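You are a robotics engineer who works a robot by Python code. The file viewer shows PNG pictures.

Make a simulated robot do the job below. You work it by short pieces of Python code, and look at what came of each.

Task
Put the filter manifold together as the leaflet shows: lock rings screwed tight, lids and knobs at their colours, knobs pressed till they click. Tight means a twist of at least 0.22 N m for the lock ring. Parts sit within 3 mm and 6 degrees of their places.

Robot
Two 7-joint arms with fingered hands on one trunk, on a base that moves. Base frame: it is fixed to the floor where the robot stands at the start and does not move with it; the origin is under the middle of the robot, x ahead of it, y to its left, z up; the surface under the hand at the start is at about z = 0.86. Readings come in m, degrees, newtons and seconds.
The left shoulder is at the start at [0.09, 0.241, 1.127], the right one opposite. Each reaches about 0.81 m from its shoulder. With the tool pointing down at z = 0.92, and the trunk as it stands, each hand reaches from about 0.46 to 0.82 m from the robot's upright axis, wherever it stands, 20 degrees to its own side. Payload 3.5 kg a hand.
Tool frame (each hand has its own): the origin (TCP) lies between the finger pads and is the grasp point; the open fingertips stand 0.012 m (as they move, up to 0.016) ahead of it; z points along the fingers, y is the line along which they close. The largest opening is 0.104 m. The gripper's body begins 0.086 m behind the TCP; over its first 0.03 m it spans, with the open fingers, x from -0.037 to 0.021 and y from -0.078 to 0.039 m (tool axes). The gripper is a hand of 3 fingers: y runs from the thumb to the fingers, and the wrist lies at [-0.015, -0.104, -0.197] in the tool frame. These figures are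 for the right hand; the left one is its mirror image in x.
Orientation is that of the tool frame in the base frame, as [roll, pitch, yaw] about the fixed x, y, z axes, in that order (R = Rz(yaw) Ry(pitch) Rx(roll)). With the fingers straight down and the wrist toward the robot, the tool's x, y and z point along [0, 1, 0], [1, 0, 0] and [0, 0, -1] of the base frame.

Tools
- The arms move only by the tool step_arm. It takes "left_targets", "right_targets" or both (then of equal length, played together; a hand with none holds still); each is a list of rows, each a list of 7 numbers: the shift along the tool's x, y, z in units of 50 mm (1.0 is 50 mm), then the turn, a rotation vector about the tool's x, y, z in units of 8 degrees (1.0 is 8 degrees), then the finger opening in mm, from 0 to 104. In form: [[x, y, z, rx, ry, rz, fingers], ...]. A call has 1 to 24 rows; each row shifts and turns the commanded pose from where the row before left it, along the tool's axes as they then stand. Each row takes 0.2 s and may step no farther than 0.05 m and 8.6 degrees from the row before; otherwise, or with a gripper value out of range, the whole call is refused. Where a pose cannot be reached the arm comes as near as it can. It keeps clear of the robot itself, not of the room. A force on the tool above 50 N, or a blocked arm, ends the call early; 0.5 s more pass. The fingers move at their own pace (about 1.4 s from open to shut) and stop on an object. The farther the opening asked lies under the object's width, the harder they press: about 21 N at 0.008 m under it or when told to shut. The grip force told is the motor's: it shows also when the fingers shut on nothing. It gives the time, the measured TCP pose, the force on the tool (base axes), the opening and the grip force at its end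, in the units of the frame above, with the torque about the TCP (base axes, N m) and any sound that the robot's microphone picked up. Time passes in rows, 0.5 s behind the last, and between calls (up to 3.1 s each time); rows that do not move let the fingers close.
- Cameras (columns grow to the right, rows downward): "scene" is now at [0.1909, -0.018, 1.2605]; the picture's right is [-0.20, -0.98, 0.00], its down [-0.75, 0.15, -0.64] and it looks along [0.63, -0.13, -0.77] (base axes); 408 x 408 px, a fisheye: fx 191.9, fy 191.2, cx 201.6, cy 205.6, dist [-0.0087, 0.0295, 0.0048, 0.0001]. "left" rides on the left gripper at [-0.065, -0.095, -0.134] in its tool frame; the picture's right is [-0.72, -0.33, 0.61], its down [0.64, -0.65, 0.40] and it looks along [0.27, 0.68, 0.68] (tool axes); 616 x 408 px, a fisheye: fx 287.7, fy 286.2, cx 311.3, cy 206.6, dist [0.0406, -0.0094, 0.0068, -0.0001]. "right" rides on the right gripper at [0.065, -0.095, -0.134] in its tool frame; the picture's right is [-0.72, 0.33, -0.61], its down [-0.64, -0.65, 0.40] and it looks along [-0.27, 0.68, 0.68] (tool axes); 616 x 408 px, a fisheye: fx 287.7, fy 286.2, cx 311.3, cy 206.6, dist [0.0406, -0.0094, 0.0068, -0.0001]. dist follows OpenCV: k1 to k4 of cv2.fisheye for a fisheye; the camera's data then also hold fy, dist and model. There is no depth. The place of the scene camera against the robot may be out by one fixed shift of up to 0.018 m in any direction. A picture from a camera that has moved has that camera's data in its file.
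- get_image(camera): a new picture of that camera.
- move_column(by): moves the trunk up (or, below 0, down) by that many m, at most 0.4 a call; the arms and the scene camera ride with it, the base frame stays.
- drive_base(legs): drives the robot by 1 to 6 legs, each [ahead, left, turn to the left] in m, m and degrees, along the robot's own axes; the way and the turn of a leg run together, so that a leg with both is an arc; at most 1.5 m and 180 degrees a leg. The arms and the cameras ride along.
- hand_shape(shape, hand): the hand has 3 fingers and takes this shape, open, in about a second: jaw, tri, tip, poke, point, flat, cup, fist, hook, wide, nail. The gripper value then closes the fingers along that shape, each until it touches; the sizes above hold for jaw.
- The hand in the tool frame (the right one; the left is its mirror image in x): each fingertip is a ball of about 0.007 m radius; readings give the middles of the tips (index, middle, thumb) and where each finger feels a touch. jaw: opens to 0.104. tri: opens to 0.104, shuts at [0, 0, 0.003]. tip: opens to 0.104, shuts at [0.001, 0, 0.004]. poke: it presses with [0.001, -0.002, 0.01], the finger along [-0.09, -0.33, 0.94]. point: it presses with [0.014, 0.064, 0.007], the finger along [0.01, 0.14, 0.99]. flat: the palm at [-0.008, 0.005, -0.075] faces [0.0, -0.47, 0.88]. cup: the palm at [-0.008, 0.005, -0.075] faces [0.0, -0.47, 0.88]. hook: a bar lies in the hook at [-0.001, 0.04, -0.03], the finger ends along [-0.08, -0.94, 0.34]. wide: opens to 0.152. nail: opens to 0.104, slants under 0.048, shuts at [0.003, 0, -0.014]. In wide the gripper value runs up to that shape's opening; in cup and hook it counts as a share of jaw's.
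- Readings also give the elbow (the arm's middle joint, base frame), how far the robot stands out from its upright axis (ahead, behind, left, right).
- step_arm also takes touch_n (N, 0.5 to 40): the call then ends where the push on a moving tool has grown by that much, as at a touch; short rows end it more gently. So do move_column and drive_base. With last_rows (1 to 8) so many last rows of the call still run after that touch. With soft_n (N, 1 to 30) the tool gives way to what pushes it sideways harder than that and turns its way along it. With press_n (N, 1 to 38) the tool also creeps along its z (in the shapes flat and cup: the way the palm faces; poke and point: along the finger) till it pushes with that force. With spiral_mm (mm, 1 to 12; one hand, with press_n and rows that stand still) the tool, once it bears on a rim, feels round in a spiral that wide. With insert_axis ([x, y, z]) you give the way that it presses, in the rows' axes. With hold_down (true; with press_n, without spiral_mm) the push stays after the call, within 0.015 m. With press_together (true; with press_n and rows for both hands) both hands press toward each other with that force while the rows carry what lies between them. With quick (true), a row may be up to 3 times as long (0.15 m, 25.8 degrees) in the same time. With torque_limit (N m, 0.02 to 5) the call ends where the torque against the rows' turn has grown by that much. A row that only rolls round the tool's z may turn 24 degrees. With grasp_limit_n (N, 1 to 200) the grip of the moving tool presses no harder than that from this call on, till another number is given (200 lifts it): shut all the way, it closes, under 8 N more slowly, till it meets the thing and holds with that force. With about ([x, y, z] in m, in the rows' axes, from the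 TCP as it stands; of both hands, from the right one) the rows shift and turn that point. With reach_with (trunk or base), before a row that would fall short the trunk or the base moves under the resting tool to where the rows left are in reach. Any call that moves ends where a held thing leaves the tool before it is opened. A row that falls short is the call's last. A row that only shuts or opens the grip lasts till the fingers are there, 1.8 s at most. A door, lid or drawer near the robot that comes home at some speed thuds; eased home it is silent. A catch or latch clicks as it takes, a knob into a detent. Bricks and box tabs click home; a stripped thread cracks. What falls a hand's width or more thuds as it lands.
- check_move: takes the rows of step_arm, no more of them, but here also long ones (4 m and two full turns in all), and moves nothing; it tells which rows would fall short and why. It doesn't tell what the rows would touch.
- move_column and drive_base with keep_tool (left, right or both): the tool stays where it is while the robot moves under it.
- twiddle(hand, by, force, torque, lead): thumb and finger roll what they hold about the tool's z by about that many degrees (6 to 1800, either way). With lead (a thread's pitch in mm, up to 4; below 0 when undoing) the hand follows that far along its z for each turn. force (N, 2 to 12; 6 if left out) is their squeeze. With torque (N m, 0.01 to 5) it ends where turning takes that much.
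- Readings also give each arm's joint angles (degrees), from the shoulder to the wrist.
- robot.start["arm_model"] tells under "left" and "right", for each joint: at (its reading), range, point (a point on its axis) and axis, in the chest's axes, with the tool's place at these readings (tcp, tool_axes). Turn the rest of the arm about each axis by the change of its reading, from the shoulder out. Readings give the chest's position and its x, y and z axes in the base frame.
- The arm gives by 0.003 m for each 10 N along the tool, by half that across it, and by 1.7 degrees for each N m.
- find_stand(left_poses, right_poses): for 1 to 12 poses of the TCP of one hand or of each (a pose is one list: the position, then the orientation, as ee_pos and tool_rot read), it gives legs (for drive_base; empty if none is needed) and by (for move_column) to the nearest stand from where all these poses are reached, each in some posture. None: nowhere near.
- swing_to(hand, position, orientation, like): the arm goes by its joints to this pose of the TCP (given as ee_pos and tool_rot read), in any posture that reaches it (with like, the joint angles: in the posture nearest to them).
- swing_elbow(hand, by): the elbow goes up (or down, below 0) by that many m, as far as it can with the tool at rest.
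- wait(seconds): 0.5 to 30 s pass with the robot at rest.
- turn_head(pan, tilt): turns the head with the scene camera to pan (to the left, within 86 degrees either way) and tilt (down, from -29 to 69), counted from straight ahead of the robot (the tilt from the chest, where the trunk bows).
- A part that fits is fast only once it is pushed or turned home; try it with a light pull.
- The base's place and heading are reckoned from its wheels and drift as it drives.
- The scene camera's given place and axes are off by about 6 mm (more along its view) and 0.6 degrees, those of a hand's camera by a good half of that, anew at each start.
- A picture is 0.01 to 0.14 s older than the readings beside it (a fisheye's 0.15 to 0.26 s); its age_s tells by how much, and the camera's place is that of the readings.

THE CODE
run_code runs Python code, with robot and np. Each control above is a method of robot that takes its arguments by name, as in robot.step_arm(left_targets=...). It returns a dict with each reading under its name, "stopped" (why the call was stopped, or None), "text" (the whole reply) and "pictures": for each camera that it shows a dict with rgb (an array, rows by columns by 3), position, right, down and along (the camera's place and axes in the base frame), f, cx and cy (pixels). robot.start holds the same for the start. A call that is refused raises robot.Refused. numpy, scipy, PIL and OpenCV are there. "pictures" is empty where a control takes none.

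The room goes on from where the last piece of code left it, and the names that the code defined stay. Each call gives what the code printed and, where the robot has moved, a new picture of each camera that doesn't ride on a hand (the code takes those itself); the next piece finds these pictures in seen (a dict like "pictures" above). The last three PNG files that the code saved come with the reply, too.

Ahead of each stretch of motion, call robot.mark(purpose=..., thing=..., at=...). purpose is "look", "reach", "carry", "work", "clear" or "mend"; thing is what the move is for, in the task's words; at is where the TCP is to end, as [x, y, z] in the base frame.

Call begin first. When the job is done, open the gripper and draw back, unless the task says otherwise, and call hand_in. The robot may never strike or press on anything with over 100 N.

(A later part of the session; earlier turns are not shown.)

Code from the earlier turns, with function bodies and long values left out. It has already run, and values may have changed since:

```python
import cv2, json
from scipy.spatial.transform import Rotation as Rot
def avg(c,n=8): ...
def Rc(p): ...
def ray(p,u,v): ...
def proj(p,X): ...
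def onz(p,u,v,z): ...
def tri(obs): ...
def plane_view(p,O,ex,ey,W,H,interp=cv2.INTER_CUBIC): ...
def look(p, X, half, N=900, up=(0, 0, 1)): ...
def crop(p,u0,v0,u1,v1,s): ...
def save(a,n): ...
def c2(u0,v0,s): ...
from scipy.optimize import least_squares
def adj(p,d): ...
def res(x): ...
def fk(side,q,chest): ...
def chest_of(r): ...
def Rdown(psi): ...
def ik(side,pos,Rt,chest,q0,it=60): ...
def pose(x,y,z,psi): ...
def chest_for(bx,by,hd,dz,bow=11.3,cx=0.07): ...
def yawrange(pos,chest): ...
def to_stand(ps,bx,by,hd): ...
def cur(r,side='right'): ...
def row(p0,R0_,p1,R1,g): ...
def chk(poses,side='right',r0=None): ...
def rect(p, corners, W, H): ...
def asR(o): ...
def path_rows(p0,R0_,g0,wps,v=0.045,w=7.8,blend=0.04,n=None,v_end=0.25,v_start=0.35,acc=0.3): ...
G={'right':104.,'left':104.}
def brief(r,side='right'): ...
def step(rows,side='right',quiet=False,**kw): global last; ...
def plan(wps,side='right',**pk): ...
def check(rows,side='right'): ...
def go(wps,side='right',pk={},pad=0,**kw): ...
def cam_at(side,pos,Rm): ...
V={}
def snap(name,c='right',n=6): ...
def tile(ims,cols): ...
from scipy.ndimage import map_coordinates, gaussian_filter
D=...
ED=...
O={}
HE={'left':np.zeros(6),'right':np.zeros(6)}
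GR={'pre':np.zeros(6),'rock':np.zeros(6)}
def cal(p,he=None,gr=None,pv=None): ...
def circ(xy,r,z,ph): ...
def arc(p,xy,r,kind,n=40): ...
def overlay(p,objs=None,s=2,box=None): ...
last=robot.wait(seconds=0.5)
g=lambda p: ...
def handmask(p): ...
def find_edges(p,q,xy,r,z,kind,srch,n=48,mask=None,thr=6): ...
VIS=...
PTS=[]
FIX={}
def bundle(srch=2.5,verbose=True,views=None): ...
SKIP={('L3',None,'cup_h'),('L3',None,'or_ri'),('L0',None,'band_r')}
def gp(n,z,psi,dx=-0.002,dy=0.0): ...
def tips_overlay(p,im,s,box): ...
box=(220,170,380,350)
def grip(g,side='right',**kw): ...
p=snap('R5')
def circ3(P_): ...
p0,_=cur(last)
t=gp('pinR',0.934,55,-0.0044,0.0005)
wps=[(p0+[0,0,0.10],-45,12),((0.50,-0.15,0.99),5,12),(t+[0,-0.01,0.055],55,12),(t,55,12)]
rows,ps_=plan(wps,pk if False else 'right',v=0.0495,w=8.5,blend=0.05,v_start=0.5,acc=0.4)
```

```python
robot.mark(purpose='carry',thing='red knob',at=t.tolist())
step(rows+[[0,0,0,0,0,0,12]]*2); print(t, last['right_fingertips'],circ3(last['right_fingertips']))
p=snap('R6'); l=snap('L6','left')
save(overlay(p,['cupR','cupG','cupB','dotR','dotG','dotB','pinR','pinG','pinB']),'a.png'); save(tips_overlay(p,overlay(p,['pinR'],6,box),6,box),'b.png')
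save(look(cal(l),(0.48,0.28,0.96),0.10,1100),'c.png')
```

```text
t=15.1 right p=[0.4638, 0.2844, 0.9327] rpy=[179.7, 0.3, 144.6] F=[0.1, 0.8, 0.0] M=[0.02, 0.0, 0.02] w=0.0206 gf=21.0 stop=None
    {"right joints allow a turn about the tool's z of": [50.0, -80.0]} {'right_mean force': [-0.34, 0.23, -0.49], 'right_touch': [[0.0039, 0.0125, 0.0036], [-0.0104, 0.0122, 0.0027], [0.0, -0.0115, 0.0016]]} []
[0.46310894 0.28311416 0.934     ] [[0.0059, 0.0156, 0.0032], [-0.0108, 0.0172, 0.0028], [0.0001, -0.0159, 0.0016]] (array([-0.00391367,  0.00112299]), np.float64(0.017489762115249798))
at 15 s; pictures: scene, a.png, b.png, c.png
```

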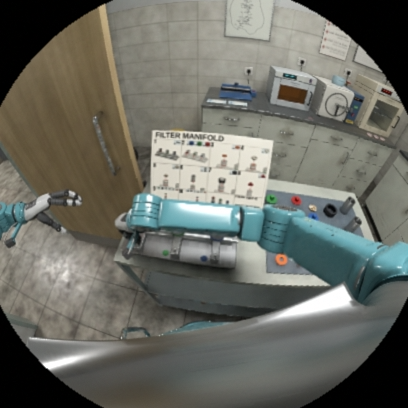

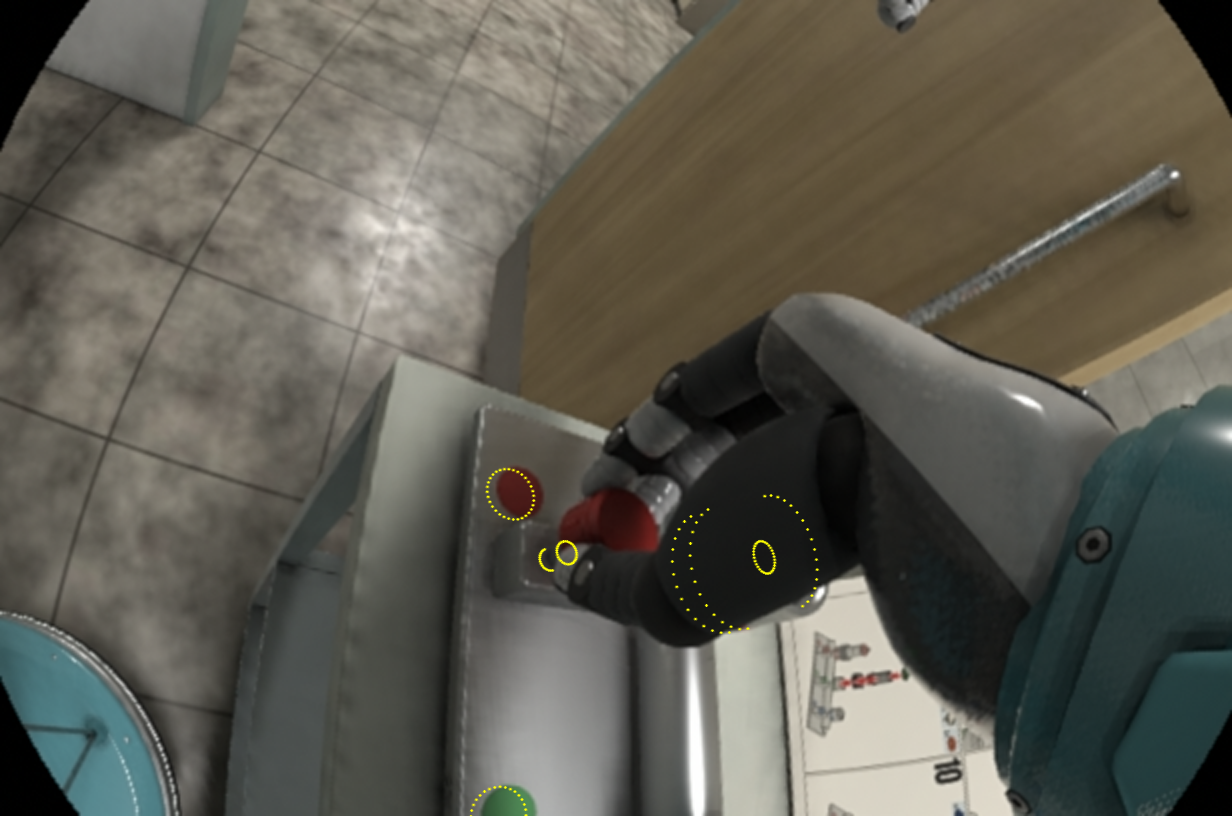

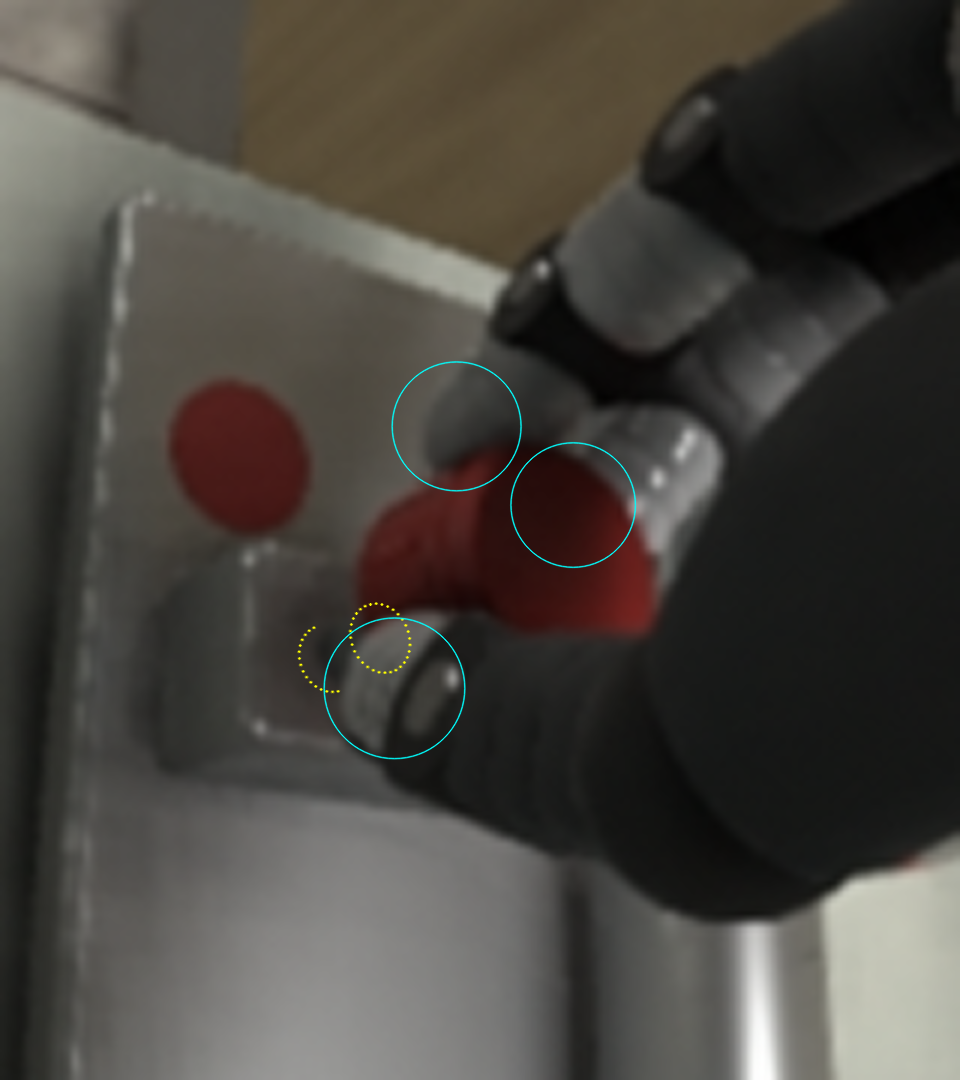

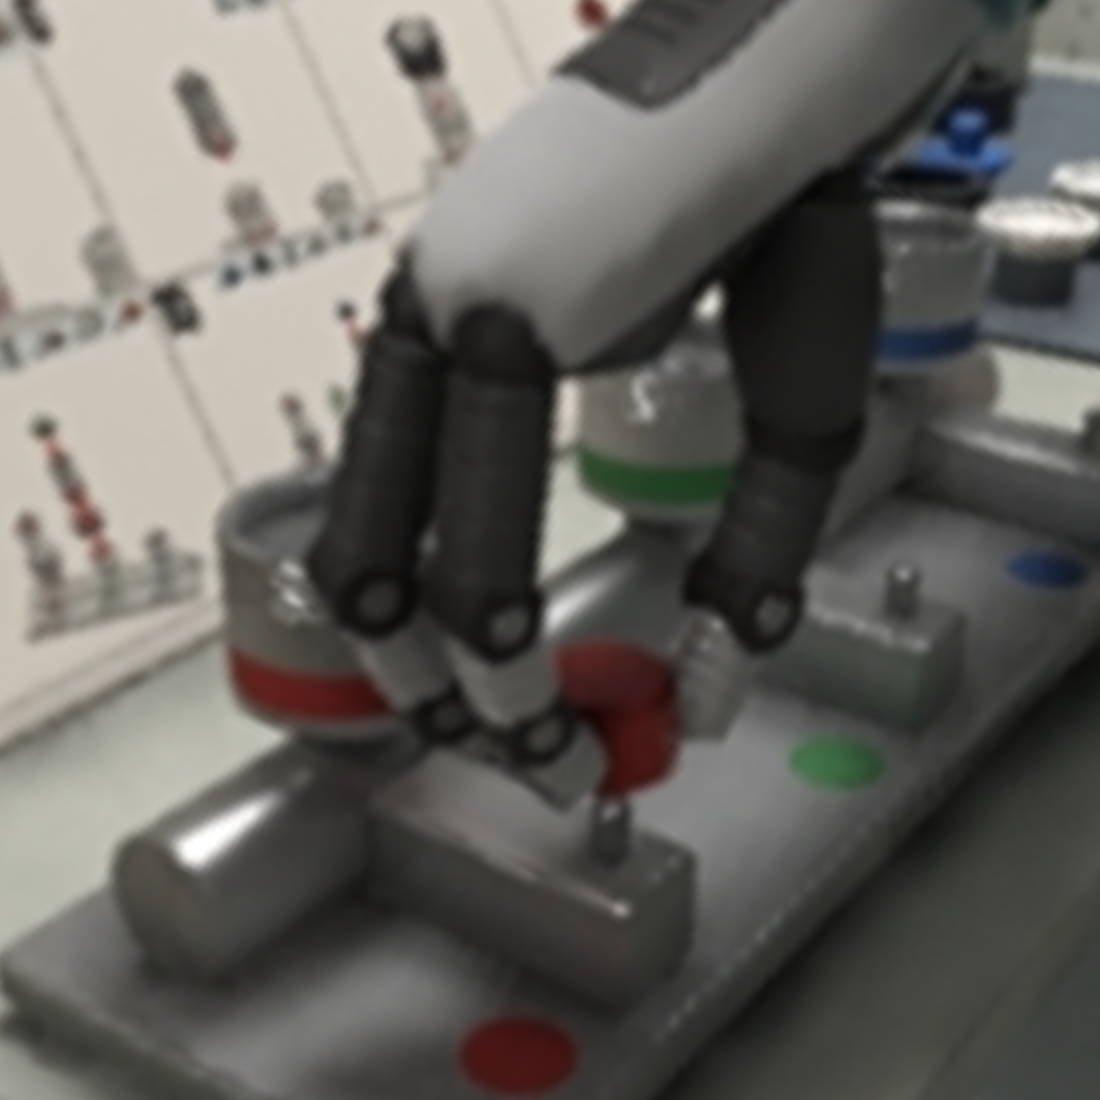

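```python
for n in ['R3','R4','R5','R6','L3','L6']:
    p=V[n]; pos,Rm=p['tcp']; print(n,(Rm.T@(p['position']-pos)*1000).round(1),np.degrees(Rot.from_matrix(Rm.T@Rc(p)@(V['R3' if n[0]=='R' else 'L3']['tcp'][1].T@Rc(V['R3' if n[0]=='R' else 'L3'])).T).as_rotvec()).round(2),p['position'],p['age_s'],p['rd']['chest position'],p['rd']['chest axes'][2])
print(robot.get_image(camera='right').keys())
print(last['text'])
```

```text
R3 [  67.1  -96.1 -133.7] [ 0. -0. -0.] [ 0.4997 -0.3639  1.1195] 0.225 [0.0861, 0.0754, 1.2976] [0.0645, 0.0112, 0.9979]
R4 [  66.1  -94.2 -134.1] [ 0.06 -0.02  0.  ] [ 0.5116 -0.3706  1.0132] 0.212 [0.0861, 0.0755, 1.2976] [0.0645, 0.0113, 0.9979]
R5 [  66.2  -94.3 -134.1] [ 0.06 -0.1   0.02] [ 0.5115 -0.3707  1.0131] 0.194 [0.0861, 0.0755, 1.2976] [0.0645, 0.0112, 0.9979]
R6 [  63.8  -93.  -135. ] [ 0.08 -0.02 -0.31] [0.3569 0.2454 1.0669] 0.204 [0.086, 0.0754, 1.2979] [0.0643, 0.0112, 0.9979]
L3 [ -65.7  -95.1 -133.9] [-0. -0.  0.] [0.3405 0.5673 1.1116] 0.19 [0.0861, 0.0754, 1.2976] [0.0645, 0.0112, 0.9979]
L6 [ -65.7  -95.2 -133.8] [ 0.01  0.01 -0.  ] [0.3405 0.5673 1.1116] 0.202 [0.086, 0.0754, 1.2979] [0.0643, 0.0112, 0.9979]
dict_keys(['stopped', 'text', 'taken', 'pictures'])
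clock: 15.1
left_ee_pos: [0.4671, 0.4598, 1.0508]
left_tool_rot: [143.4, 9.5, 29.8]
left_wrist_force: [0.2, -0.2, 0.6]
left_mean force: [0.19, 0.03, -0.24]
left_moment: [0.0, 0.01, 0.02]
left_grip_width: 0.1034
left_gripper_force: 0.1
left_shape: jaw
left_fingertips: [[-0.0062, 0.0577, 0.0032], [0.011, 0.059, 0.0041], [0.0002, -0.0594, 0.002]]
left_joint angles: [41.4, 64.7, -44.7, 75.8, 147.7, -67.3, -82.9]
left_elbow: [0.1233, 0.5925, 1.1942]
right_ee_pos: [0.4638, 0.2844, 0.9327]
right_tool_rot: [179.7, 0.3, 144.6]
right_wrist_force: [0.1, 0.8, 0.0]
right_mean force: [-0.34, 0.23, -0.49]
right_moment: [0.02, 0.0, 0.02]
right_grip_width: 0.0206
right_gripper_force: 21.0
right_shape: jaw
right_fingertips: [[0.0059, 0.0156, 0.0032], [-0.0108, 0.0172, 0.0028], [0.0001, -0.0159, 0.0016]]
right_touch: [[0.0039, 0.0125, 0.0036], [-0.0104, 0.0122, 0.0027], [0.0, -0.0115, 0.0016]]
right_joint angles: [55.6, -0.1, -77.0, 84.2, 29.2, -65.5, 35.9]
right_elbow: [0.3751, -0.0902, 1.1169]
right joints allow a turn about the tool's z of: [50.0, -80.0]
trunk travel left (down, up): [-0.393, 0.361]
robot x, y, heading: [0.0627, 0.0722, 10.0]
stands out: [0.509, 0.24, 0.582, 0.297]
chest position: [0.086, 0.0754, 1.2979]
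chest axes: [[0.9831, 0.1708, -0.0653], [-0.1712, 0.9852, 0.0], [0.0643, 0.0112, 0.9979]]
head pan, tilt: [-11.3, 50.2]
at 15 s; pictures: none, as the robot has not moved
```

```python
import inspect
PVS=[0.001,0.0025]
def bundle(srch=2.5,verbose=True,views=None):
    views=views or list(VIS); obs=[]
    for vn in views:
        p=V[vn]; q=cal(p); m=handmask(p) if p.get('mask') is None else p['mask']
        for n in VIS[vn]:
            for rk,zk,kind in ED[O[n]['t']]:
                if (vn,n,rk) in SKIP or (vn,None,rk) in SKIP: continue
                e=find_edges(p,q,O[n]['xy'],D[rk],D[zk],kind,srch,mask=m,n=16 if D[rk]<0.008 else 36)
                if e is not None and len(e[0]): obs.append((vn,n,rk,zk,*e))
    pts=[t for t in PTS if t[0] in views]
    dk=sorted({o[2] for o in obs}|{o[3] for o in obs}|{t[2] for t in pts}); on=sorted({o[1] for o in obs}|{t[1] for t in pts})
    x0=np.r_[HE['left'],HE['right'],GR['pre'],np.concatenate([V[v].get('pv',np.zeros(6)) for v in views]),[D[k] for k in dk],np.concatenate([O[n]['xy'] for n in on])]
    iv=18; idk=iv+6*len(views); io=idk+len(dk)
    dI={k:idk+i for i,k in enumerate(dk)}; oI={n:io+2*i for i,n in enumerate(on)}
    pk={}
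    for vn in views:
        ob=[o for o in obs if o[0]==vn]
        pk[vn]=[np.concatenate([np.full(len(o[4]),f(o)) for o in ob]) for f in (lambda o:oI[o[1]],lambda o:dI[o[2]],lambda o:dI[o[3]])]+[np.concatenate([o[j] for o in ob]) for j in (4,5,6)] if ob else None
    sg=np.r_[[0.0025]*3,[np.radians(0.3)]*3,[0.0025]*3,[np.radians(0.3)]*3,0.004,0.004,0.0003,0.0005,0.0005,0.008,np.concatenate([V[v].get('sg',[PVS[0]]*3+[PVS[1]]*3) for v in views])]
    def rv(x,i):
        vn=views[i]; p=V[vn]; q=cal(p,x[0:6] if p['cam']=='left' else x[6:12],x[12:18],x[iv+6*i:iv+6*i+6]); rr=[np.zeros(0)]
        if pk[vn] is not None:
            a,b,c,ph,uv,nr=pk[vn]
            X=np.stack([x[a]+x[b]*np.cos(ph),x[a+1]+x[b]*np.sin(ph),x[c]],1)
            e=((proj(q,X)-uv)*nr).sum(1)/0.35; rr.append(np.sign(e)*np.sqrt(np.log1p(e*e))*0.5)
        for t in pts:
            if t[0]==vn: rr.append((proj(q,[x[oI[t[1]]],x[oI[t[1]]+1],x[dI[t[2]]]])-t[3:5])/t[5])
        return np.concatenate(rr)
    def pri(x): return np.concatenate([x[:idk]/sg,(x[idk:]-x0[idk:])/0.02,[(x[dI[k]]-v[0])/v[1] for k,v in FIX.items() if k in dI]])
    dep=[]
    for i,vn in enumerate(views):
        s=set(range(0,6) if V[vn]['cam']=='left' else range(6,12))|set(range(iv+6*i,iv+6*i+6))|(set(range(12,18)) if V[vn].get('grp') else set())
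        if pk[vn] is not None: s|=set(pk[vn][0])|set(pk[vn][0]+1)|set(pk[vn][1])|set(pk[vn][2])
        for t in pts:
            if t[0]==vn: s|={oI[t[1]],oI[t[1]]+1,dI[t[2]]}
        dep.append(sorted(s))
    def rs(x): return np.concatenate([rv(x,i) for i in range(len(views))]+[pri(x)])
    def jac(x):
        Js=[]
        for i in range(len(views)+1):
            f=(lambda x:rv(x,i)) if i<len(views) else pri; r0=f(x); J=np.zeros((len(r0),len(x)))
            for j in (dep[i] if i<len(views) else range(len(x))):
                y=x.copy(); y[j]+=1e-6; J[:,j]=(f(y)-r0)/1e-6
            Js.append(J)
        return np.vstack(Js)
    so=least_squares(rs,x0,jac,x_scale=1e-3,max_nfev=12); x=so.x
    HE['left'],HE['right'],GR['pre']=x[:6],x[6:12],x[12:18]
    for i,vn in enumerate(views): V[vn]['pv']=x[iv+6*i:iv+6*i+6]
    for k in dk: D[k]=float(x[dI[k]])
    for n in on: O[n]['xy']=x[oI[n]:oI[n]+2].copy()
    if verbose:
        sd=np.sqrt(np.diag(np.linalg.inv(so.jac.T@so.jac)))
        print('HE',{k:(v*1000).round(1).tolist() for k,v in HE.items()},'sdR',(sd[6:12]*1000).round(1),'pre',(GR['pre']*1000).round(1))
        for i,vn in enumerate(views): print(' ',vn,round(float(np.median(np.abs(rv(x,i))))*0.7,2),(V[vn]['pv']*1000).round(1).tolist())
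        print({k:round(D[k],4) for k in dk})
        print({n:(O[n]['xy'].round(4).tolist(),round(float(sd[oI[n]:oI[n]+2].max()*1000),1)) for n in on})
VIS['R6']=['dotR','dotG']
for s in (5,3,2): bundle(s,False)
bundle(1.5)
def marks(p,X,half,N=440,pts=(),circles=()):
    q=cal(p); im=look(q,X,half,N).copy()
    d=np.asarray(X,float)-q['position']; Ld=np.linalg.norm(d); d/=Ld; r=np.cross(d,(0,0,1)); r/=np.linalg.norm(r); dn=np.cross(d,r)
    def px(Y):
        e=np.asarray(Y)-q['position']; e=e/(e@d)[...,None]*Ld; return np.stack([e@r,e@dn],-1)/(2*half/N)+N/2
    for xy,rr,z in circles:
        for u,v in px(circ(xy,rr,z,np.linspace(0,2*np.pi,36 if rr>0.008 else 16,endpoint=False))): cv2.circle(im,(int(u*16),int(v*16)),14,(255,255,0),-1,cv2.LINE_AA,4)
    for Y in pts:
        u,v=px(np.array(Y)); cv2.drawMarker(im,(int(round(u)),int(round(v))),(0,255,255),cv2.MARKER_CROSS,9)
    return im
ax=O['cupR']['xy']-O['cupB']['xy']; ax/=np.linalg.norm(ax); nn=np.array([-ax[1],ax[0]])
for c in 'RGB': O['pin'+c]['xy']=O['cup'+c]['xy']+0.065*nn
D['pin_z']=0.911; D['pin_b']=0.900
pc=lambda c:[(O['pin'+c]['xy'],0.004,D['pin_z']),(O['pin'+c]['xy'],0.004,D['pin_b'])]
save(tile([marks(V[v],np.r_[O['pin'+c]['xy'],0.905],0.022,circles=pc(c)) for v,c in [('L3','R'),('L3','G'),('L3','B'),('L0','R'),('L0','G'),('L0','B'),('R0','B'),('R6','R'),('L6','R')]],3),'a.png')
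```

```text
HE {'left': [-0.1, 1.1, 3.2, 1.1, 2.1, 1.4], 'right': [-0.3, -1.4, -2.3, -3.4, 2.8, -3.9]} sdR [1.3 1.3 1.2 2.5 2.3 2.2] pre [ 1.3 -0.3  0.   0.  -0.1  2.3]
  R0 0.19 [0.0, -0.3, 0.5, -0.2, -1.9, -0.4]
  L0 0.17 [0.1, 0.3, -0.4, 1.5, -0.2, 0.3]
  R3 0.2 [0.5, -0.2, 0.1, 0.3, 1.8, -0.2]
  L3 0.19 [0.0, -0.1, 0.2, -0.2, 0.8, -1.7]
  R4 0.19 [0.0, 0.6, 0.3, -0.1, 0.7, 0.5]
  R6 0.1 [-0.4, 0.0, -0.6, -0.1, 0.9, -0.0]
{'band_b': 0.9215, 'band_r': 0.0243, 'band_t': 0.9308, 'br_r': 0.0168, 'br_z': 0.8711, 'cup_f': 0.9453, 'cup_h': 0.0062, 'cup_r': 0.0213, 'cup_z': 0.9541, 'dot_r': 0.0108, 'kn_r': 0.0134, 'kn_z': 0.8832, 'lid_b': 0.8756, 'lid_r': 0.023, 'lid_z': 0.8766, 'mat': 0.8667, 'or_b': 0.8791, 'or_r': 0.0198, 'or_ri': 0.0076, 'or_z': 0.8807, 'plate': 0.8745, 'ring_r': 0.0296, 'ring_ri': 0.0217, 'ring_z': 0.8938, 'tube_fr': 0.0196, 'tube_r': 0.0177, 'tube_z': 0.9448, 'wh_b': 0.8971, 'wh_r': 0.0245, 'wh_z': 0.8994}
{'br1': ([0.6239, -0.2025], 1.3), 'br2': ([0.628, -0.4059], 1.4), 'br3': ([0.4789, -0.4695], 1.3), 'cupB': ([0.4899, 0.0256], 1.1), 'cupG': ([0.5108, 0.1488], 1.2), 'cupR': ([0.5311, 0.2725], 1.4), 'dotB': ([0.4284, 0.0696], 1.0), 'dotG': ([0.4496, 0.1929], 1.1), 'dotR': ([0.4704, 0.3157], 1.3), 'knB': ([0.4689, -0.4141], 1.2), 'knG': ([0.4025, -0.6006], 1.5), 'knR': ([0.531, -0.4845], 1.4), 'lidB': ([0.5719, -0.3819], 1.3), 'lidG': ([0.6765, -0.2178], 1.3), 'lidR': ([0.6653, -0.3328], 1.4), 'or1': ([0.4064, -0.1853], 1.0), 'or2': ([0.3921, -0.2588], 1.0), 'or3': ([0.3802, -0.3357], 1.1), 'ring1': ([0.5608, -0.2652], 1.2), 'ring2': ([0.6012, -0.4865], 1.4), 'ring3': ([0.3853, -0.5283], 1.4), 'tube1': ([0.6085, -0.5783], 1.8), 'tube3': ([0.4037, -0.4201], 1.4), 'wh1': ([0.4956, -0.2024], 1.0), 'wh2': ([0.4823, -0.2762], 1.1), 'wh3': ([0.4689, -0.35],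 1.1)}
at 15 s; pictures: a.png
```

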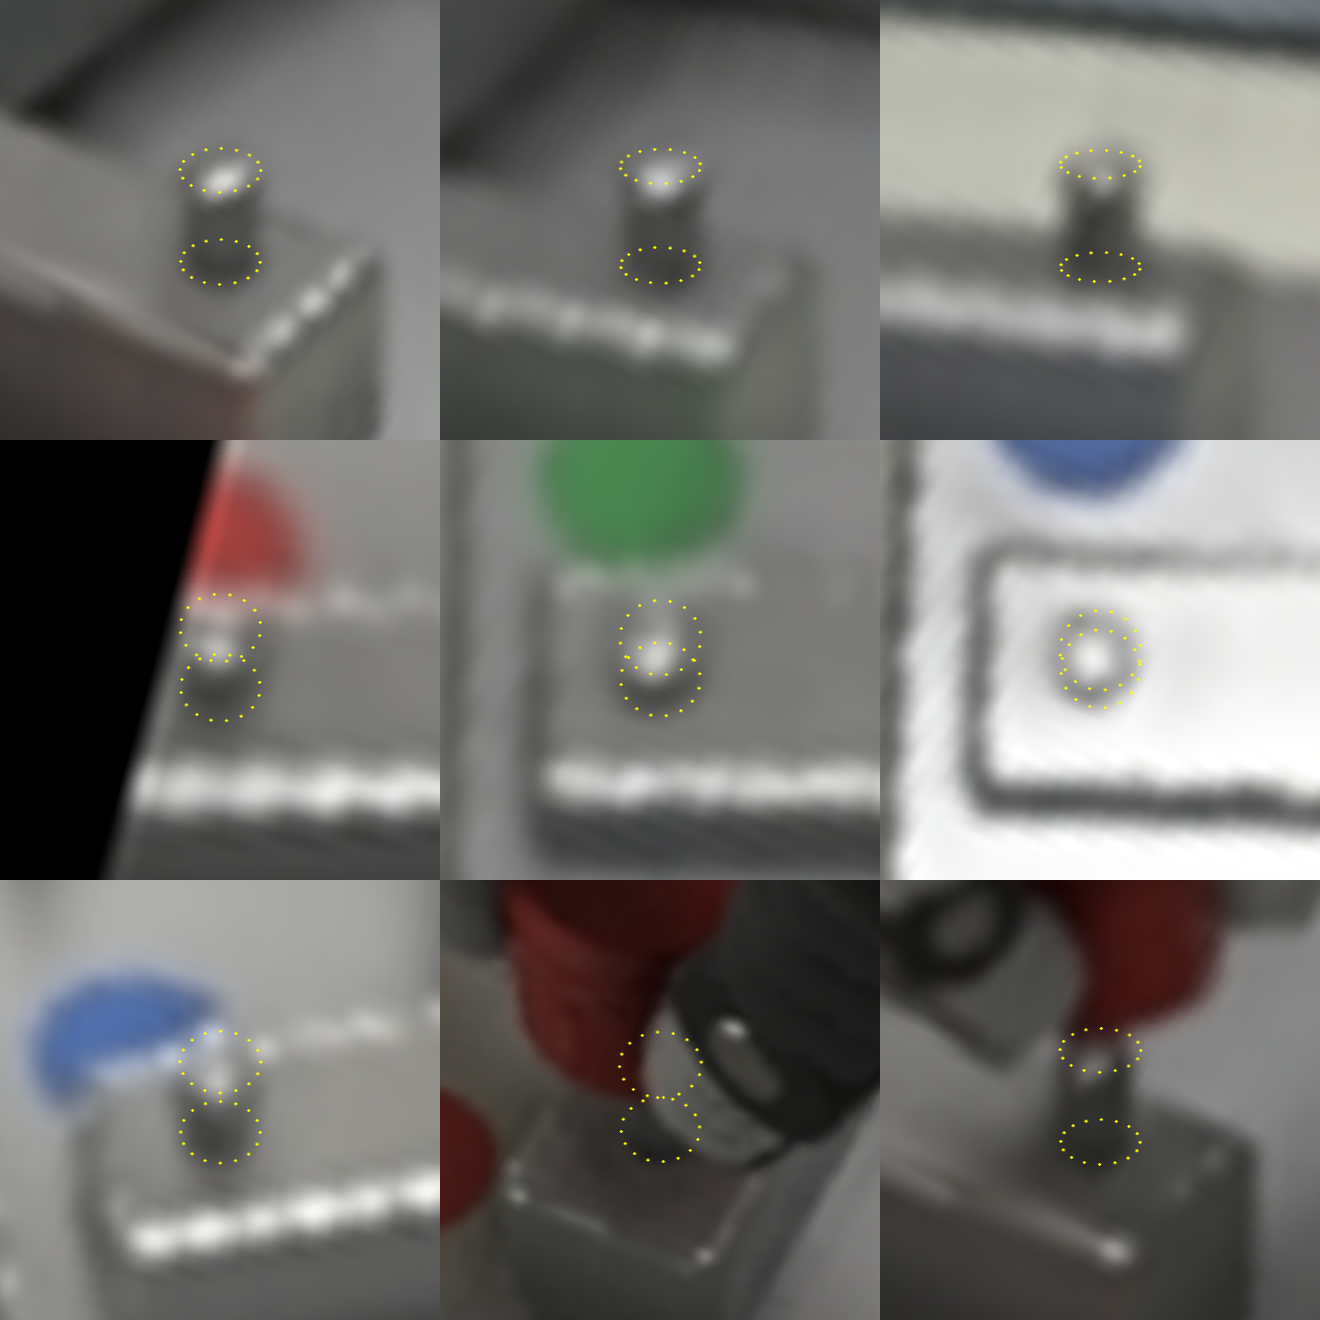

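```python
for c in 'RGB': O['pin'+c]['xy']=O['cup'+c]['xy']+0.0653*nn
def register(p,objs,skip=(),srchs=(4,2.5,1.5),sg=None,pts=()):
    sg=np.array(sg or [PVS[0]]*3+[PVS[1]]*3); p.setdefault('pv',np.zeros(6)); m=handmask(p) if p.get('mask') is None else p['mask']
    for s in srchs:
        q=cal(p); Xs=[];U=[];Nn=[]
        for n in objs:
            for rk,zk,kind in ED[O[n]['t']]:
                if rk in skip: continue
                e=find_edges(p,q,O[n]['xy'],D[rk],D[zk],kind,s,mask=m,n=16 if D[rk]<0.008 else 36)
                if e is not None and len(e[0]): Xs.append(circ(O[n]['xy'],D[rk],D[zk],e[0])); U.append(e[1]); Nn.append(e[2])
        Xs,U,Nn=map(np.concatenate,(Xs,U,Nn))
        def f(x):
            e=((proj(cal(p,pv=x),Xs)-U)*Nn).sum(1)/0.35
            return np.r_[np.sign(e)*np.sqrt(np.log1p(e*e))*0.5,x/sg]
        so=least_squares(f,p['pv'],x_scale=1e-3); p['pv']=so.x
    print('reg',p['cam'],len(Xs),round(float(np.median(np.abs(so.fun[:-6])))*0.7,2),(so.x*1000).round(1))
def pcirc(x,r,h,ph):
    Rm=Rot.from_rotvec([x[3],x[4],0]).as_matrix()
    return x[:3]+np.stack([r*np.cos(ph),r*np.sin(ph),np.full(len(ph),h)],-1)@Rm.T
def sil(q,x,model,n=40):
    # model: list of (r,h,kind) circles or ('side',r,h0,h1); returns functions' samples as (r,h,ph,tangent type)
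    out=[]
    for m in model:
        if m[0]=='side':
            d=q['position'][:2]-x[:2]; a=np.arctan2(d[1],d[0]); L_=np.linalg.norm(d)
            if L_>m[1]*1.3:
                for sgn in (-1,1):
                    for h in np.linspace(m[2],m[3],max(3,int(abs(m[3]-m[2])/0.002))): out.append((m[1],h,a+sgn*np.arccos(m[1]/L_),1))
        else:
            for ph in arc(q,x[:2],m[0],m[2],n): out.append((m[0],m[1],ph,0))
    return np.array(out)
def s3(x,S,dph=0,dh=0,dr=0):
    Rm=Rot.from_rotvec([x[3],x[4],0]).as_matrix(); r=S[:,0]+dr
    return x[:3]+np.stack([r*np.cos(S[:,2]+dph),r*np.sin(S[:,2]+dph),S[:,1]+dh],-1)@Rm.T
def edge_search(p,uv,nr,srch,thr=5):
    s=np.arange(-srch-1,srch+1.01,0.25); P_=uv[:,None]+nr[:,None]*s[None,:,None]
    if 'sm' not in p: p['sm']=gaussian_filter(p['rgbf'],(0.5,0.5,0))
    smp=lambda Q:np.stack([map_coordinates(p['sm'][...,c],[Q[...,1],Q[...,0]],order=1) for c in range(3)],-1)
    pr=smp(P_); gr=np.linalg.norm(pr[:,4:]-pr[:,:-4],axis=-1); sc=s[2:-2]
    k=np.clip(np.argmax(gr*np.exp(-0.5*(sc/(srch*1.2))**2),1),1,len(sc)-2); i=np.arange(len(uv))
    for _ in range(3): k=np.clip(k+(gr[i,k+1]>gr[i,k]).astype(int)-(gr[i,k-1]>gr[i,k]).astype(int),1,len(sc)-2)
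    a,b,c=gr[i,k-1],gr[i,k],gr[i,k+1]; off=sc[k]+0.25*np.clip(0.5*(a-c)/np.minimum(a-2*b+c,-1e-6),-1,1)
    e=uv+nr*off[:,None]
    return e,(b>thr)&(b>=a)&(b>=c),smp(e-nr*2),smp(e+nr*2)
ISC=dict(R=lambda c:(c[:,0]>1.7*c[:,1])&(c[:,0]>1.7*c[:,2]),G=lambda c:(c[:,1]>1.3*c[:,0])&(c[:,1]>1.2*c[:,2]),B=lambda c:(c[:,2]>1.5*c[:,0])&(c[:,2]>1.2*c[:,1]),
         O=lambda c:(c[:,0]>1.4*c[:,1])&(c[:,0]>2*c[:,2]))
def fitpart(views,x0,model,col=None,sg=(0.003,0.003,0.002,0.05,0.05),srchs=(4,2.5,1.5),half=0.03,N=640,fn='a.png',extra=(),keep=None):
    x0=np.array(x0,float); x=x0.copy(); sg=np.array(sg)
    for s in srchs:
        ob=[]
        for p in views:
            q=cal(p); S=sil(q,x,model); uv=proj(q,s3(x,S))
            t=np.where(S[:,3:4]>0,proj(q,s3(x,S,dh=1e-4)),proj(q,s3(x,S,dph=0.01)))-uv
            nr=np.stack([t[:,1],-t[:,0]],1); nr/=np.linalg.norm(nr,axis=1)[:,None]
            nr*=np.sign(((proj(q,s3(x,S,dr=1e-4))-uv)*nr).sum(1))[:,None]
            e,ok,ci,co=edge_search(p,uv,nr,s)
            if col: ok&=ISC[col](ci)&~ISC[col](co)
            if keep: ok&=keep(p,S,uv)
            ob.append((q,S[ok],e[ok],nr[ok]))
        def f(y):
            e=np.concatenate([((proj(q,s3(y,S))-u)*nr).sum(1)/0.4 for q,S,u,nr in ob])
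            return np.r_[np.sign(e)*np.sqrt(np.log1p(e*e))*0.7,(y-x0)/sg]
        so=least_squares(f,x,x_scale=[1e-3]*3+[0.03]*2); x=so.x
    sd=np.sqrt(np.diag(np.linalg.inv(so.jac.T@so.jac)))
    print('fit',x[:3].round(4),'tilt',np.degrees(x[3:]).round(1),'sd',(sd[:3]*1000).round(1),np.degrees(sd[3:]).round(1),[len(o[1]) for o in ob])
    ims=[]
    for p,(q,S,u,nr) in zip(views,ob):
        X=x[:3]+[0,0,np.mean([m[1] if m[0]!='side' else m[2] for m in model])]
        im=marks(p,X,half,N,circles=extra); d=X-q['position']; Ld=np.linalg.norm(d); d/=Ld; r=np.cross(d,(0,0,1)); r/=np.linalg.norm(r); dn=np.cross(d,r)
        def px(e): e=e/(e@d)[...,None]*Ld; return np.stack([e@r,e@dn],-1)/(2*half/N)+N/2
        for a,b in px(s3(x,sil(q,x,model))-q['position']): cv2.circle(im,(int(a*16),int(b*16)),18,(0,255,255),-1,cv2.LINE_AA,4)
        if len(u):
            for a,b in px(ray(q,u[:,0],u[:,1])): cv2.circle(im,(int(a*16),int(b*16)),14,(255,0,255),-1,cv2.LINE_AA,4)
        ims.append(im)
    save(tile(ims,2) if len(ims)>1 else ims[0],fn); return x
l=V['L6']; l['pv']=V['L3']['pv'].copy(); register(l,['dotR','dotG','dotB','cupG','cupB','or1','or2','or3'],skip=['cup_h','or_ri','cup_r'])
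KN=[(0.0134,0,'near'),(0.0134,0.0160,'far'),('side',0.0134,0.001,0.015)]
pos,Rm=cur(last)
x=fitpart([V['R6'],l],np.r_[pos+Rm@[-0.0044,0.0008,0.012],0,0],KN,'R',extra=pc('R'))
print('pin',O['pinR']['xy'],'need',(O['pinR']['xy']-x[:2])*1000,'in tool',Rm.T@(x[:3]-pos)*1000)
```

```text
reg left 265 0.16 [-0.1 -0.2  0.2 -0.3  0.3 -1.8]
fit [0.468  0.2835 0.922 ] tilt [-1.4 -0.2] sd [0.2 0.2 0.2] [1.4 1.5] [31, 30]
pin [0.46673217 0.28322954] need [-1.26349955 -0.22347529] in tool [-3.9123011   1.60220545 10.76735796]
at 15 s; pictures: a.png
```

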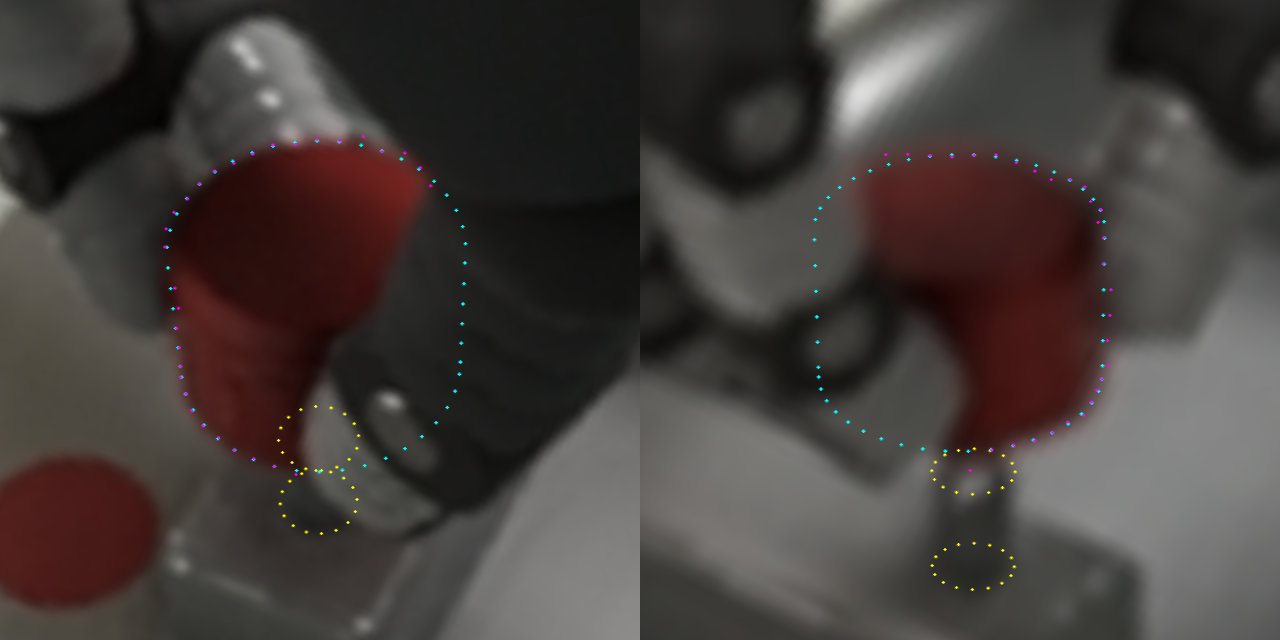

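```python
def rel(ds,g=None,side='right',rots=None):
    p,Rm=cur(last,side); g=G[side] if g is None else g; rows=[]
    for i,d in enumerate(ds):
        R1=Rm if rots is None else Rot.from_rotvec(rots[i]).as_matrix()@Rm
        rows.append(row(p,Rm,p+np.array(d),R1,g[i] if hasattr(g,'__len__') else g)); p=p+np.array(d); Rm=R1
    return rows
robot.mark(purpose='work',thing='red knob',at=[0.4625,0.2842,0.911])
step(rel([(-0.0013,-0.0002,-0.005),(0,0,-0.004)]+[(0,0,-0.0025)]*6),touch_n=4)
l=snap('L7','left'); l['pv']=V['L6']['pv']; p=snap('R7'); p['pv']=V['R6']['pv']
pos,Rm=cur(last)
x=fitpart([p,l],np.r_[pos+Rm@[-0.0039,0.0016,0.0108],0,0],KN,'R',extra=pc('R'))
```

```text
t=16.8 right p=[0.4644, 0.2842, 0.9225] rpy=[179.7, 0.2, 144.6] F=[0.0, -0.2, 0.8] M=[-0.02, 0.0, 0.03] w=0.0208 gf=20.8 stop=stopped in row 6 (right hand): the force on the tool changed by as much as was asked; the commanded pose now lies on the row's line, as far along as the tool got
    {"right joints allow a turn about the tool's z of": [50.0, -80.0], 'stopped in row 6 (right hand)': "the force on the tool changed by as much as was asked; the commanded pose now lies on the row's line, as far along as the tool got"} {'right_touch': [[0.004, 0.0109, 0.0027], [-0.0105, 0.0124, 0.0017], [-0.0004, -0.0115, 0.0007]]} []
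fit [0.4671 0.2821 0.9091] tilt [-1.9 -0.7] sd [0.3 0.2 0.2] [1.5 1.9] [29, 29]
at 17 s; pictures: scene, a.png
```

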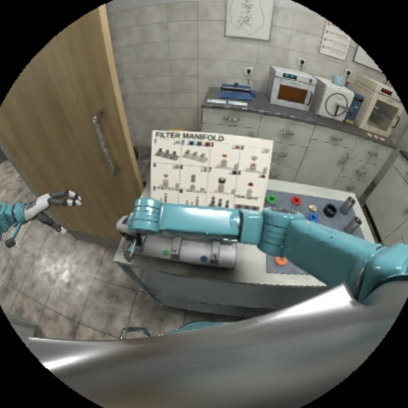

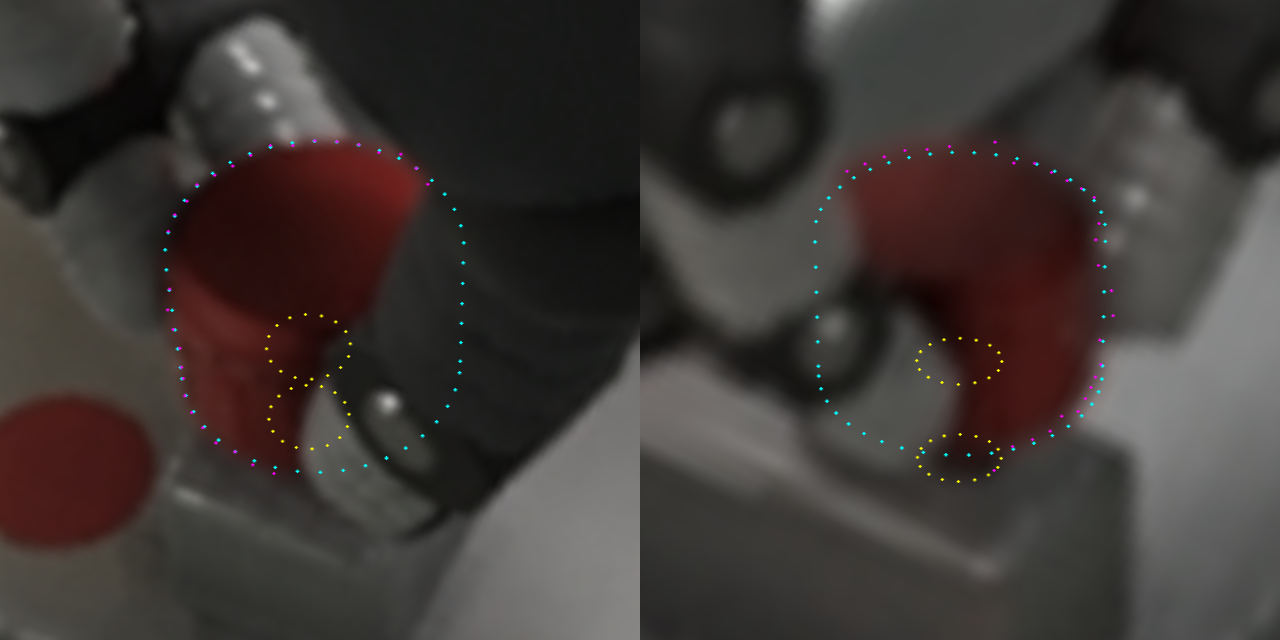

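```python
r=step([[0,0,0,0,0,0,12]]*6,press_n=20,spiral_mm=3); print(r['text'])
l=snap('L7','left'); l['pv']=V['L6']['pv']; p=snap('R7'); p['pv']=V['R6']['pv']
pos,Rm=cur(last)
x=fitpart([p,l],np.r_[pos+Rm@[-0.0039,0.0016,0.0108],0,0],KN,'R',extra=pc('R'))
```

```text
t=21.5 right p=[0.4632, 0.2849, 0.9099] rpy=[179.4, 0.4, 144.5] F=[-3.1, -2.7, 5.9] M=[0.02, -0.01, -0.05] w=0.0198 gf=21.1 stop=stopped in row 6 (right hand): it sank and bears again, or is held from two sides; the commanded pose is now the measured one
    {"right joints allow a turn about the tool's z of": [50.0, -80.0], 'the right tool went since the first touch': [-0.0005, 0.0004, -0.0096], 'heard': 'snap', 'stopped in row 6 (right hand)': 'it sank and bears again, or is held from two sides; the commanded pose is now the measured one'} {'right_mean force': [-1.75, -1.09, 6.21], 'right_touch': [[0.0042, 0.0101, 0.0031], [-0.0096, 0.0124, 0.0024], [-0.0011, -0.0131, 0.0018]]} []
clock: 21.5
left_ee_pos: [0.4665, 0.4591, 1.0512]
left_tool_rot: [143.3, 9.4, 29.8]
left_wrist_force: [0.8, -0.7, -0.5]
left_mean force: [-0.06, -0.02, -0.16]
left_moment: [0.0, 0.0, 0.02]
left_grip_width: 0.1034
left_gripper_force: 0.1
left_shape: jaw
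left_fingertips: [[-0.0062, 0.0577, 0.0032], [0.011, 0.059, 0.0041], [0.0002, -0.0594, 0.002]]
left_joint angles: [41.4, 64.7, -44.7, 75.8, 147.7, -67.3, -82.9]
left_elbow: [0.1233, 0.5925, 1.1942]
right_ee_pos: [0.4632, 0.2849, 0.9099]
right_tool_rot: [179.4, 0.4, 144.5]
right_wrist_force: [-3.1, -2.7, 5.9]
right_mean force: [-1.75, -1.09, 6.21]
right_moment: [0.02, -0.01, -0.05]
right_grip_width: 0.0198
right_gripper_force: 21.1
right_shape: jaw
right_fingertips: [[0.0058, 0.0133, 0.0027], [-0.0108, 0.0156, 0.0029], [0.0004, -0.0171, 0.0018]]
right_touch: [[0.0042, 0.0101, 0.0031], [-0.0096, 0.0124, 0.0024], [-0.0011, -0.0131, 0.0018]]
right_joint angles: [53.2, -0.8, -77.5, 81.2, 26.8, -62.6, 35.5]
right_elbow: [0.37, -0.0869, 1.1075]
right joints allow a turn about the tool's z of: [50.0, -80.0]
the right tool went since the first touch: [-0.0005, 0.0004, -0.0096]
trunk travel left (down, up): [-0.393, 0.361]
robot x, y, heading: [0.0627, 0.0722, 10.0]
stands out: [0.508, 0.24, 0.581, 0.297]
chest position: [0.0845, 0.0749, 1.2996]
chest axes: [[0.9832, 0.1709, -0.0646], [-0.1712, 0.9852, 0.0005], [0.0637, 0.0106, 0.9979]]
head pan, tilt: [-11.3, 50.2]
heard: snap
stopped in row 6 (right hand): it sank and bears again, or is held from two sides; the commanded pose is now the measured one
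fit [0.4663 0.2819 0.9002] tilt [-2.6  0.9] sd [0.3 0.2 0.3] [1.4 1.9] [28, 24]
at 21 s; pictures: scene, a.png
```

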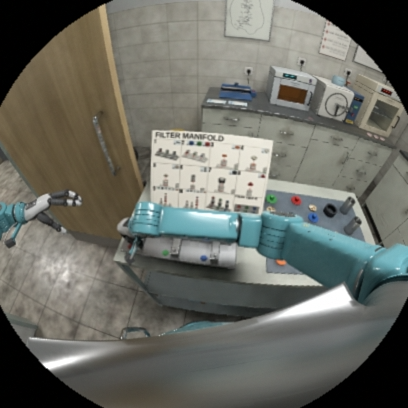

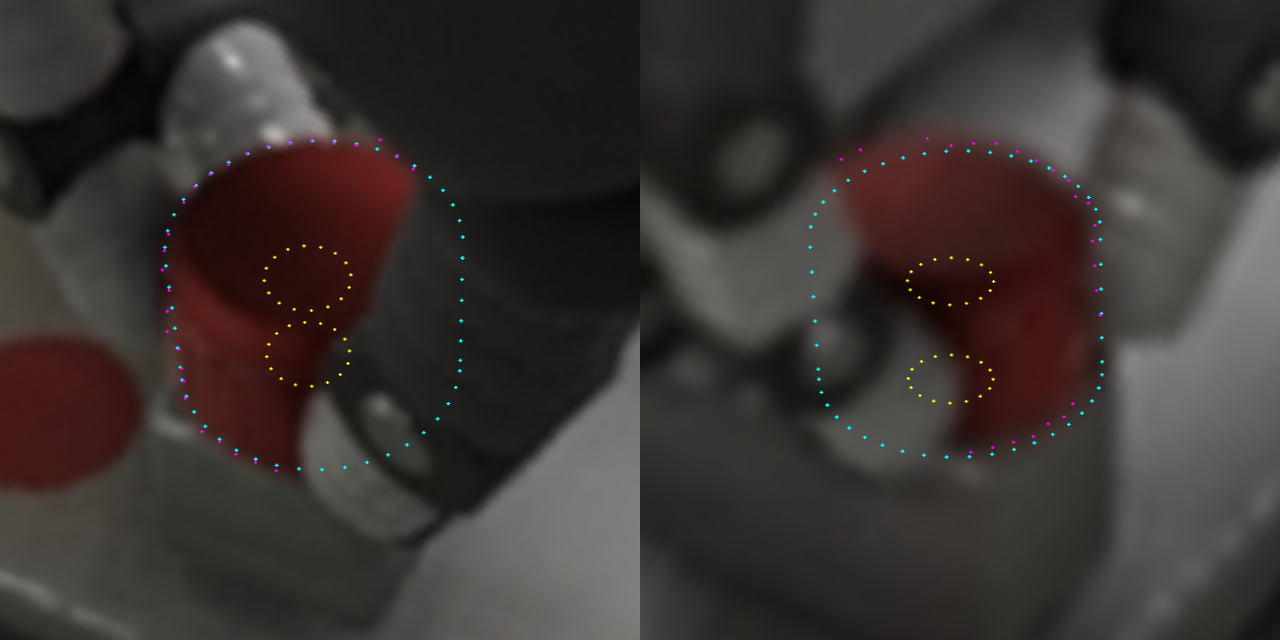

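```python
r=step(rel([(0,0,0.0015)]*2+[(0,0,0)]*2))
```

```text
t=22.3 right p=[0.4632, 0.2848, 0.9104] rpy=[179.6, 0.4, 144.5] F=[-2.7, -2.8, -0.5] M=[0.02, -0.04, -0.03] w=0.0197 gf=20.0 stop=None
    {"right joints allow a turn about the tool's z of": [50.0, -80.0]} {'right_mean force': [-3.57, -2.3, -0.41], 'right_touch': [[0.004, 0.0097, 0.0026], [-0.0101, 0.012, 0.0024], [-0.001, -0.0125, 0.0008]]} []
at 22 s; pictures: scene
```

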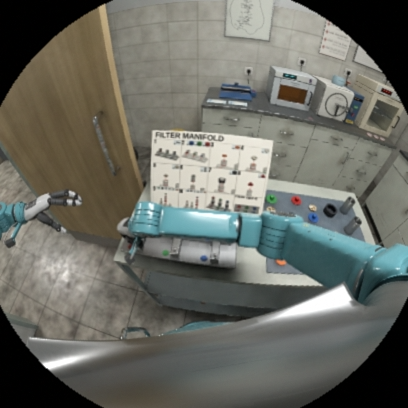

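```python
r=step(rel([(0,0,0.0015)]+[(0,0,0)]*2))
```

```text
t=23.0 right p=[0.4629, 0.2844, 0.9115] rpy=[179.7, 0.5, 144.5] F=[-2.3, -2.0, -2.3] M=[0.03, -0.03, -0.01] w=0.0197 gf=20.1 stop=None
    {"right joints allow a turn about the tool's z of": [50.0, -80.0]} {'right_mean force': [-2.77, -1.82, -2.01], 'right_touch': [[0.0056, 0.01, 0.0033], [-0.0096, 0.0119, 0.0034], [-0.001, -0.0132, 0.0005]]} []
at 23 s; pictures: scene
```

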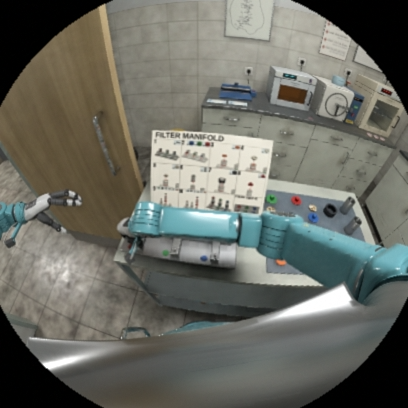

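```python
def run(rows,side='right',**kw):
    c=check(rows,side)
    if 'every row' not in c: raise Exception(c)
    return step(rows,side,**kw)
FAST=dict(v=0.0495,w=8.5,blend=0.05,v_start=0.5,acc=0.4,v_end=0.2)
robot.mark(purpose='clear',thing='red knob',at=[0.463,0.284,0.99])
grip(42)
p0,_=cur(last); t=gp('knG',0.8815,-20,-0.003)
rows,ps_=plan([(p0+[0,0,0.08],55,42),((0.49,-0.15,0.99),15,42),(t+[0.003,0.01,0.108],-20,42),(t,-20,42)],**FAST); print(len(rows)); print(np.array([q[0] for q in ps_]).round(3)[[0,1,2,3,-7,-6,-5,-4,-3,-2,-1]])
robot.mark(purpose='reach',thing='green knob',at=t.tolist())
run(rows+[[0,0,0,0,0,0,42]]*(len(rows)<24)); print(t)
p=snap('R8'); save(overlay(p),'a.png'); save(tips_overlay(p,overlay(p,['knG'],6,box),6,box),'b.png')
```

```text
t=24.5 right p=[0.4629, 0.2843, 0.914] rpy=[179.5, 0.4, 144.5] F=[-0.3, 0.2, -0.7] M=[-0.01, 0.03, -0.03] w=0.0405 gf=0.1 stop=None
    {"right joints allow a turn about the tool's z of": [50.0, -80.0]} {'right_mean force': [-0.96, -0.24, -0.76]} []
23
[[ 0.463  0.284  0.938]
 [ 0.464  0.274  0.98 ]
 [ 0.466  0.231  0.994]
 [ 0.469  0.182  0.993]
 [ 0.433 -0.448  0.99 ]
 [ 0.424 -0.495  0.99 ]
 [ 0.415 -0.543  0.989]
 [ 0.407 -0.584  0.968]
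 [ 0.405 -0.594  0.92 ]
 [ 0.404 -0.597  0.891]
 [ 0.403 -0.598  0.882]]
t=29.5 right p=[0.4077, -0.5977, 0.8807] rpy=[-179.8, 0.0, 70.2] F=[0.1, 0.3, 0.0] M=[-0.02, -0.01, 0.01] w=0.0401 gf=0.0 stop=None
    {"right joints allow a turn about the tool's z of": [0.0, -50.0]} {} []
[ 0.40347786 -0.59777071  0.8815    ]
at 30 s; pictures: scene, a.png, b.png
```

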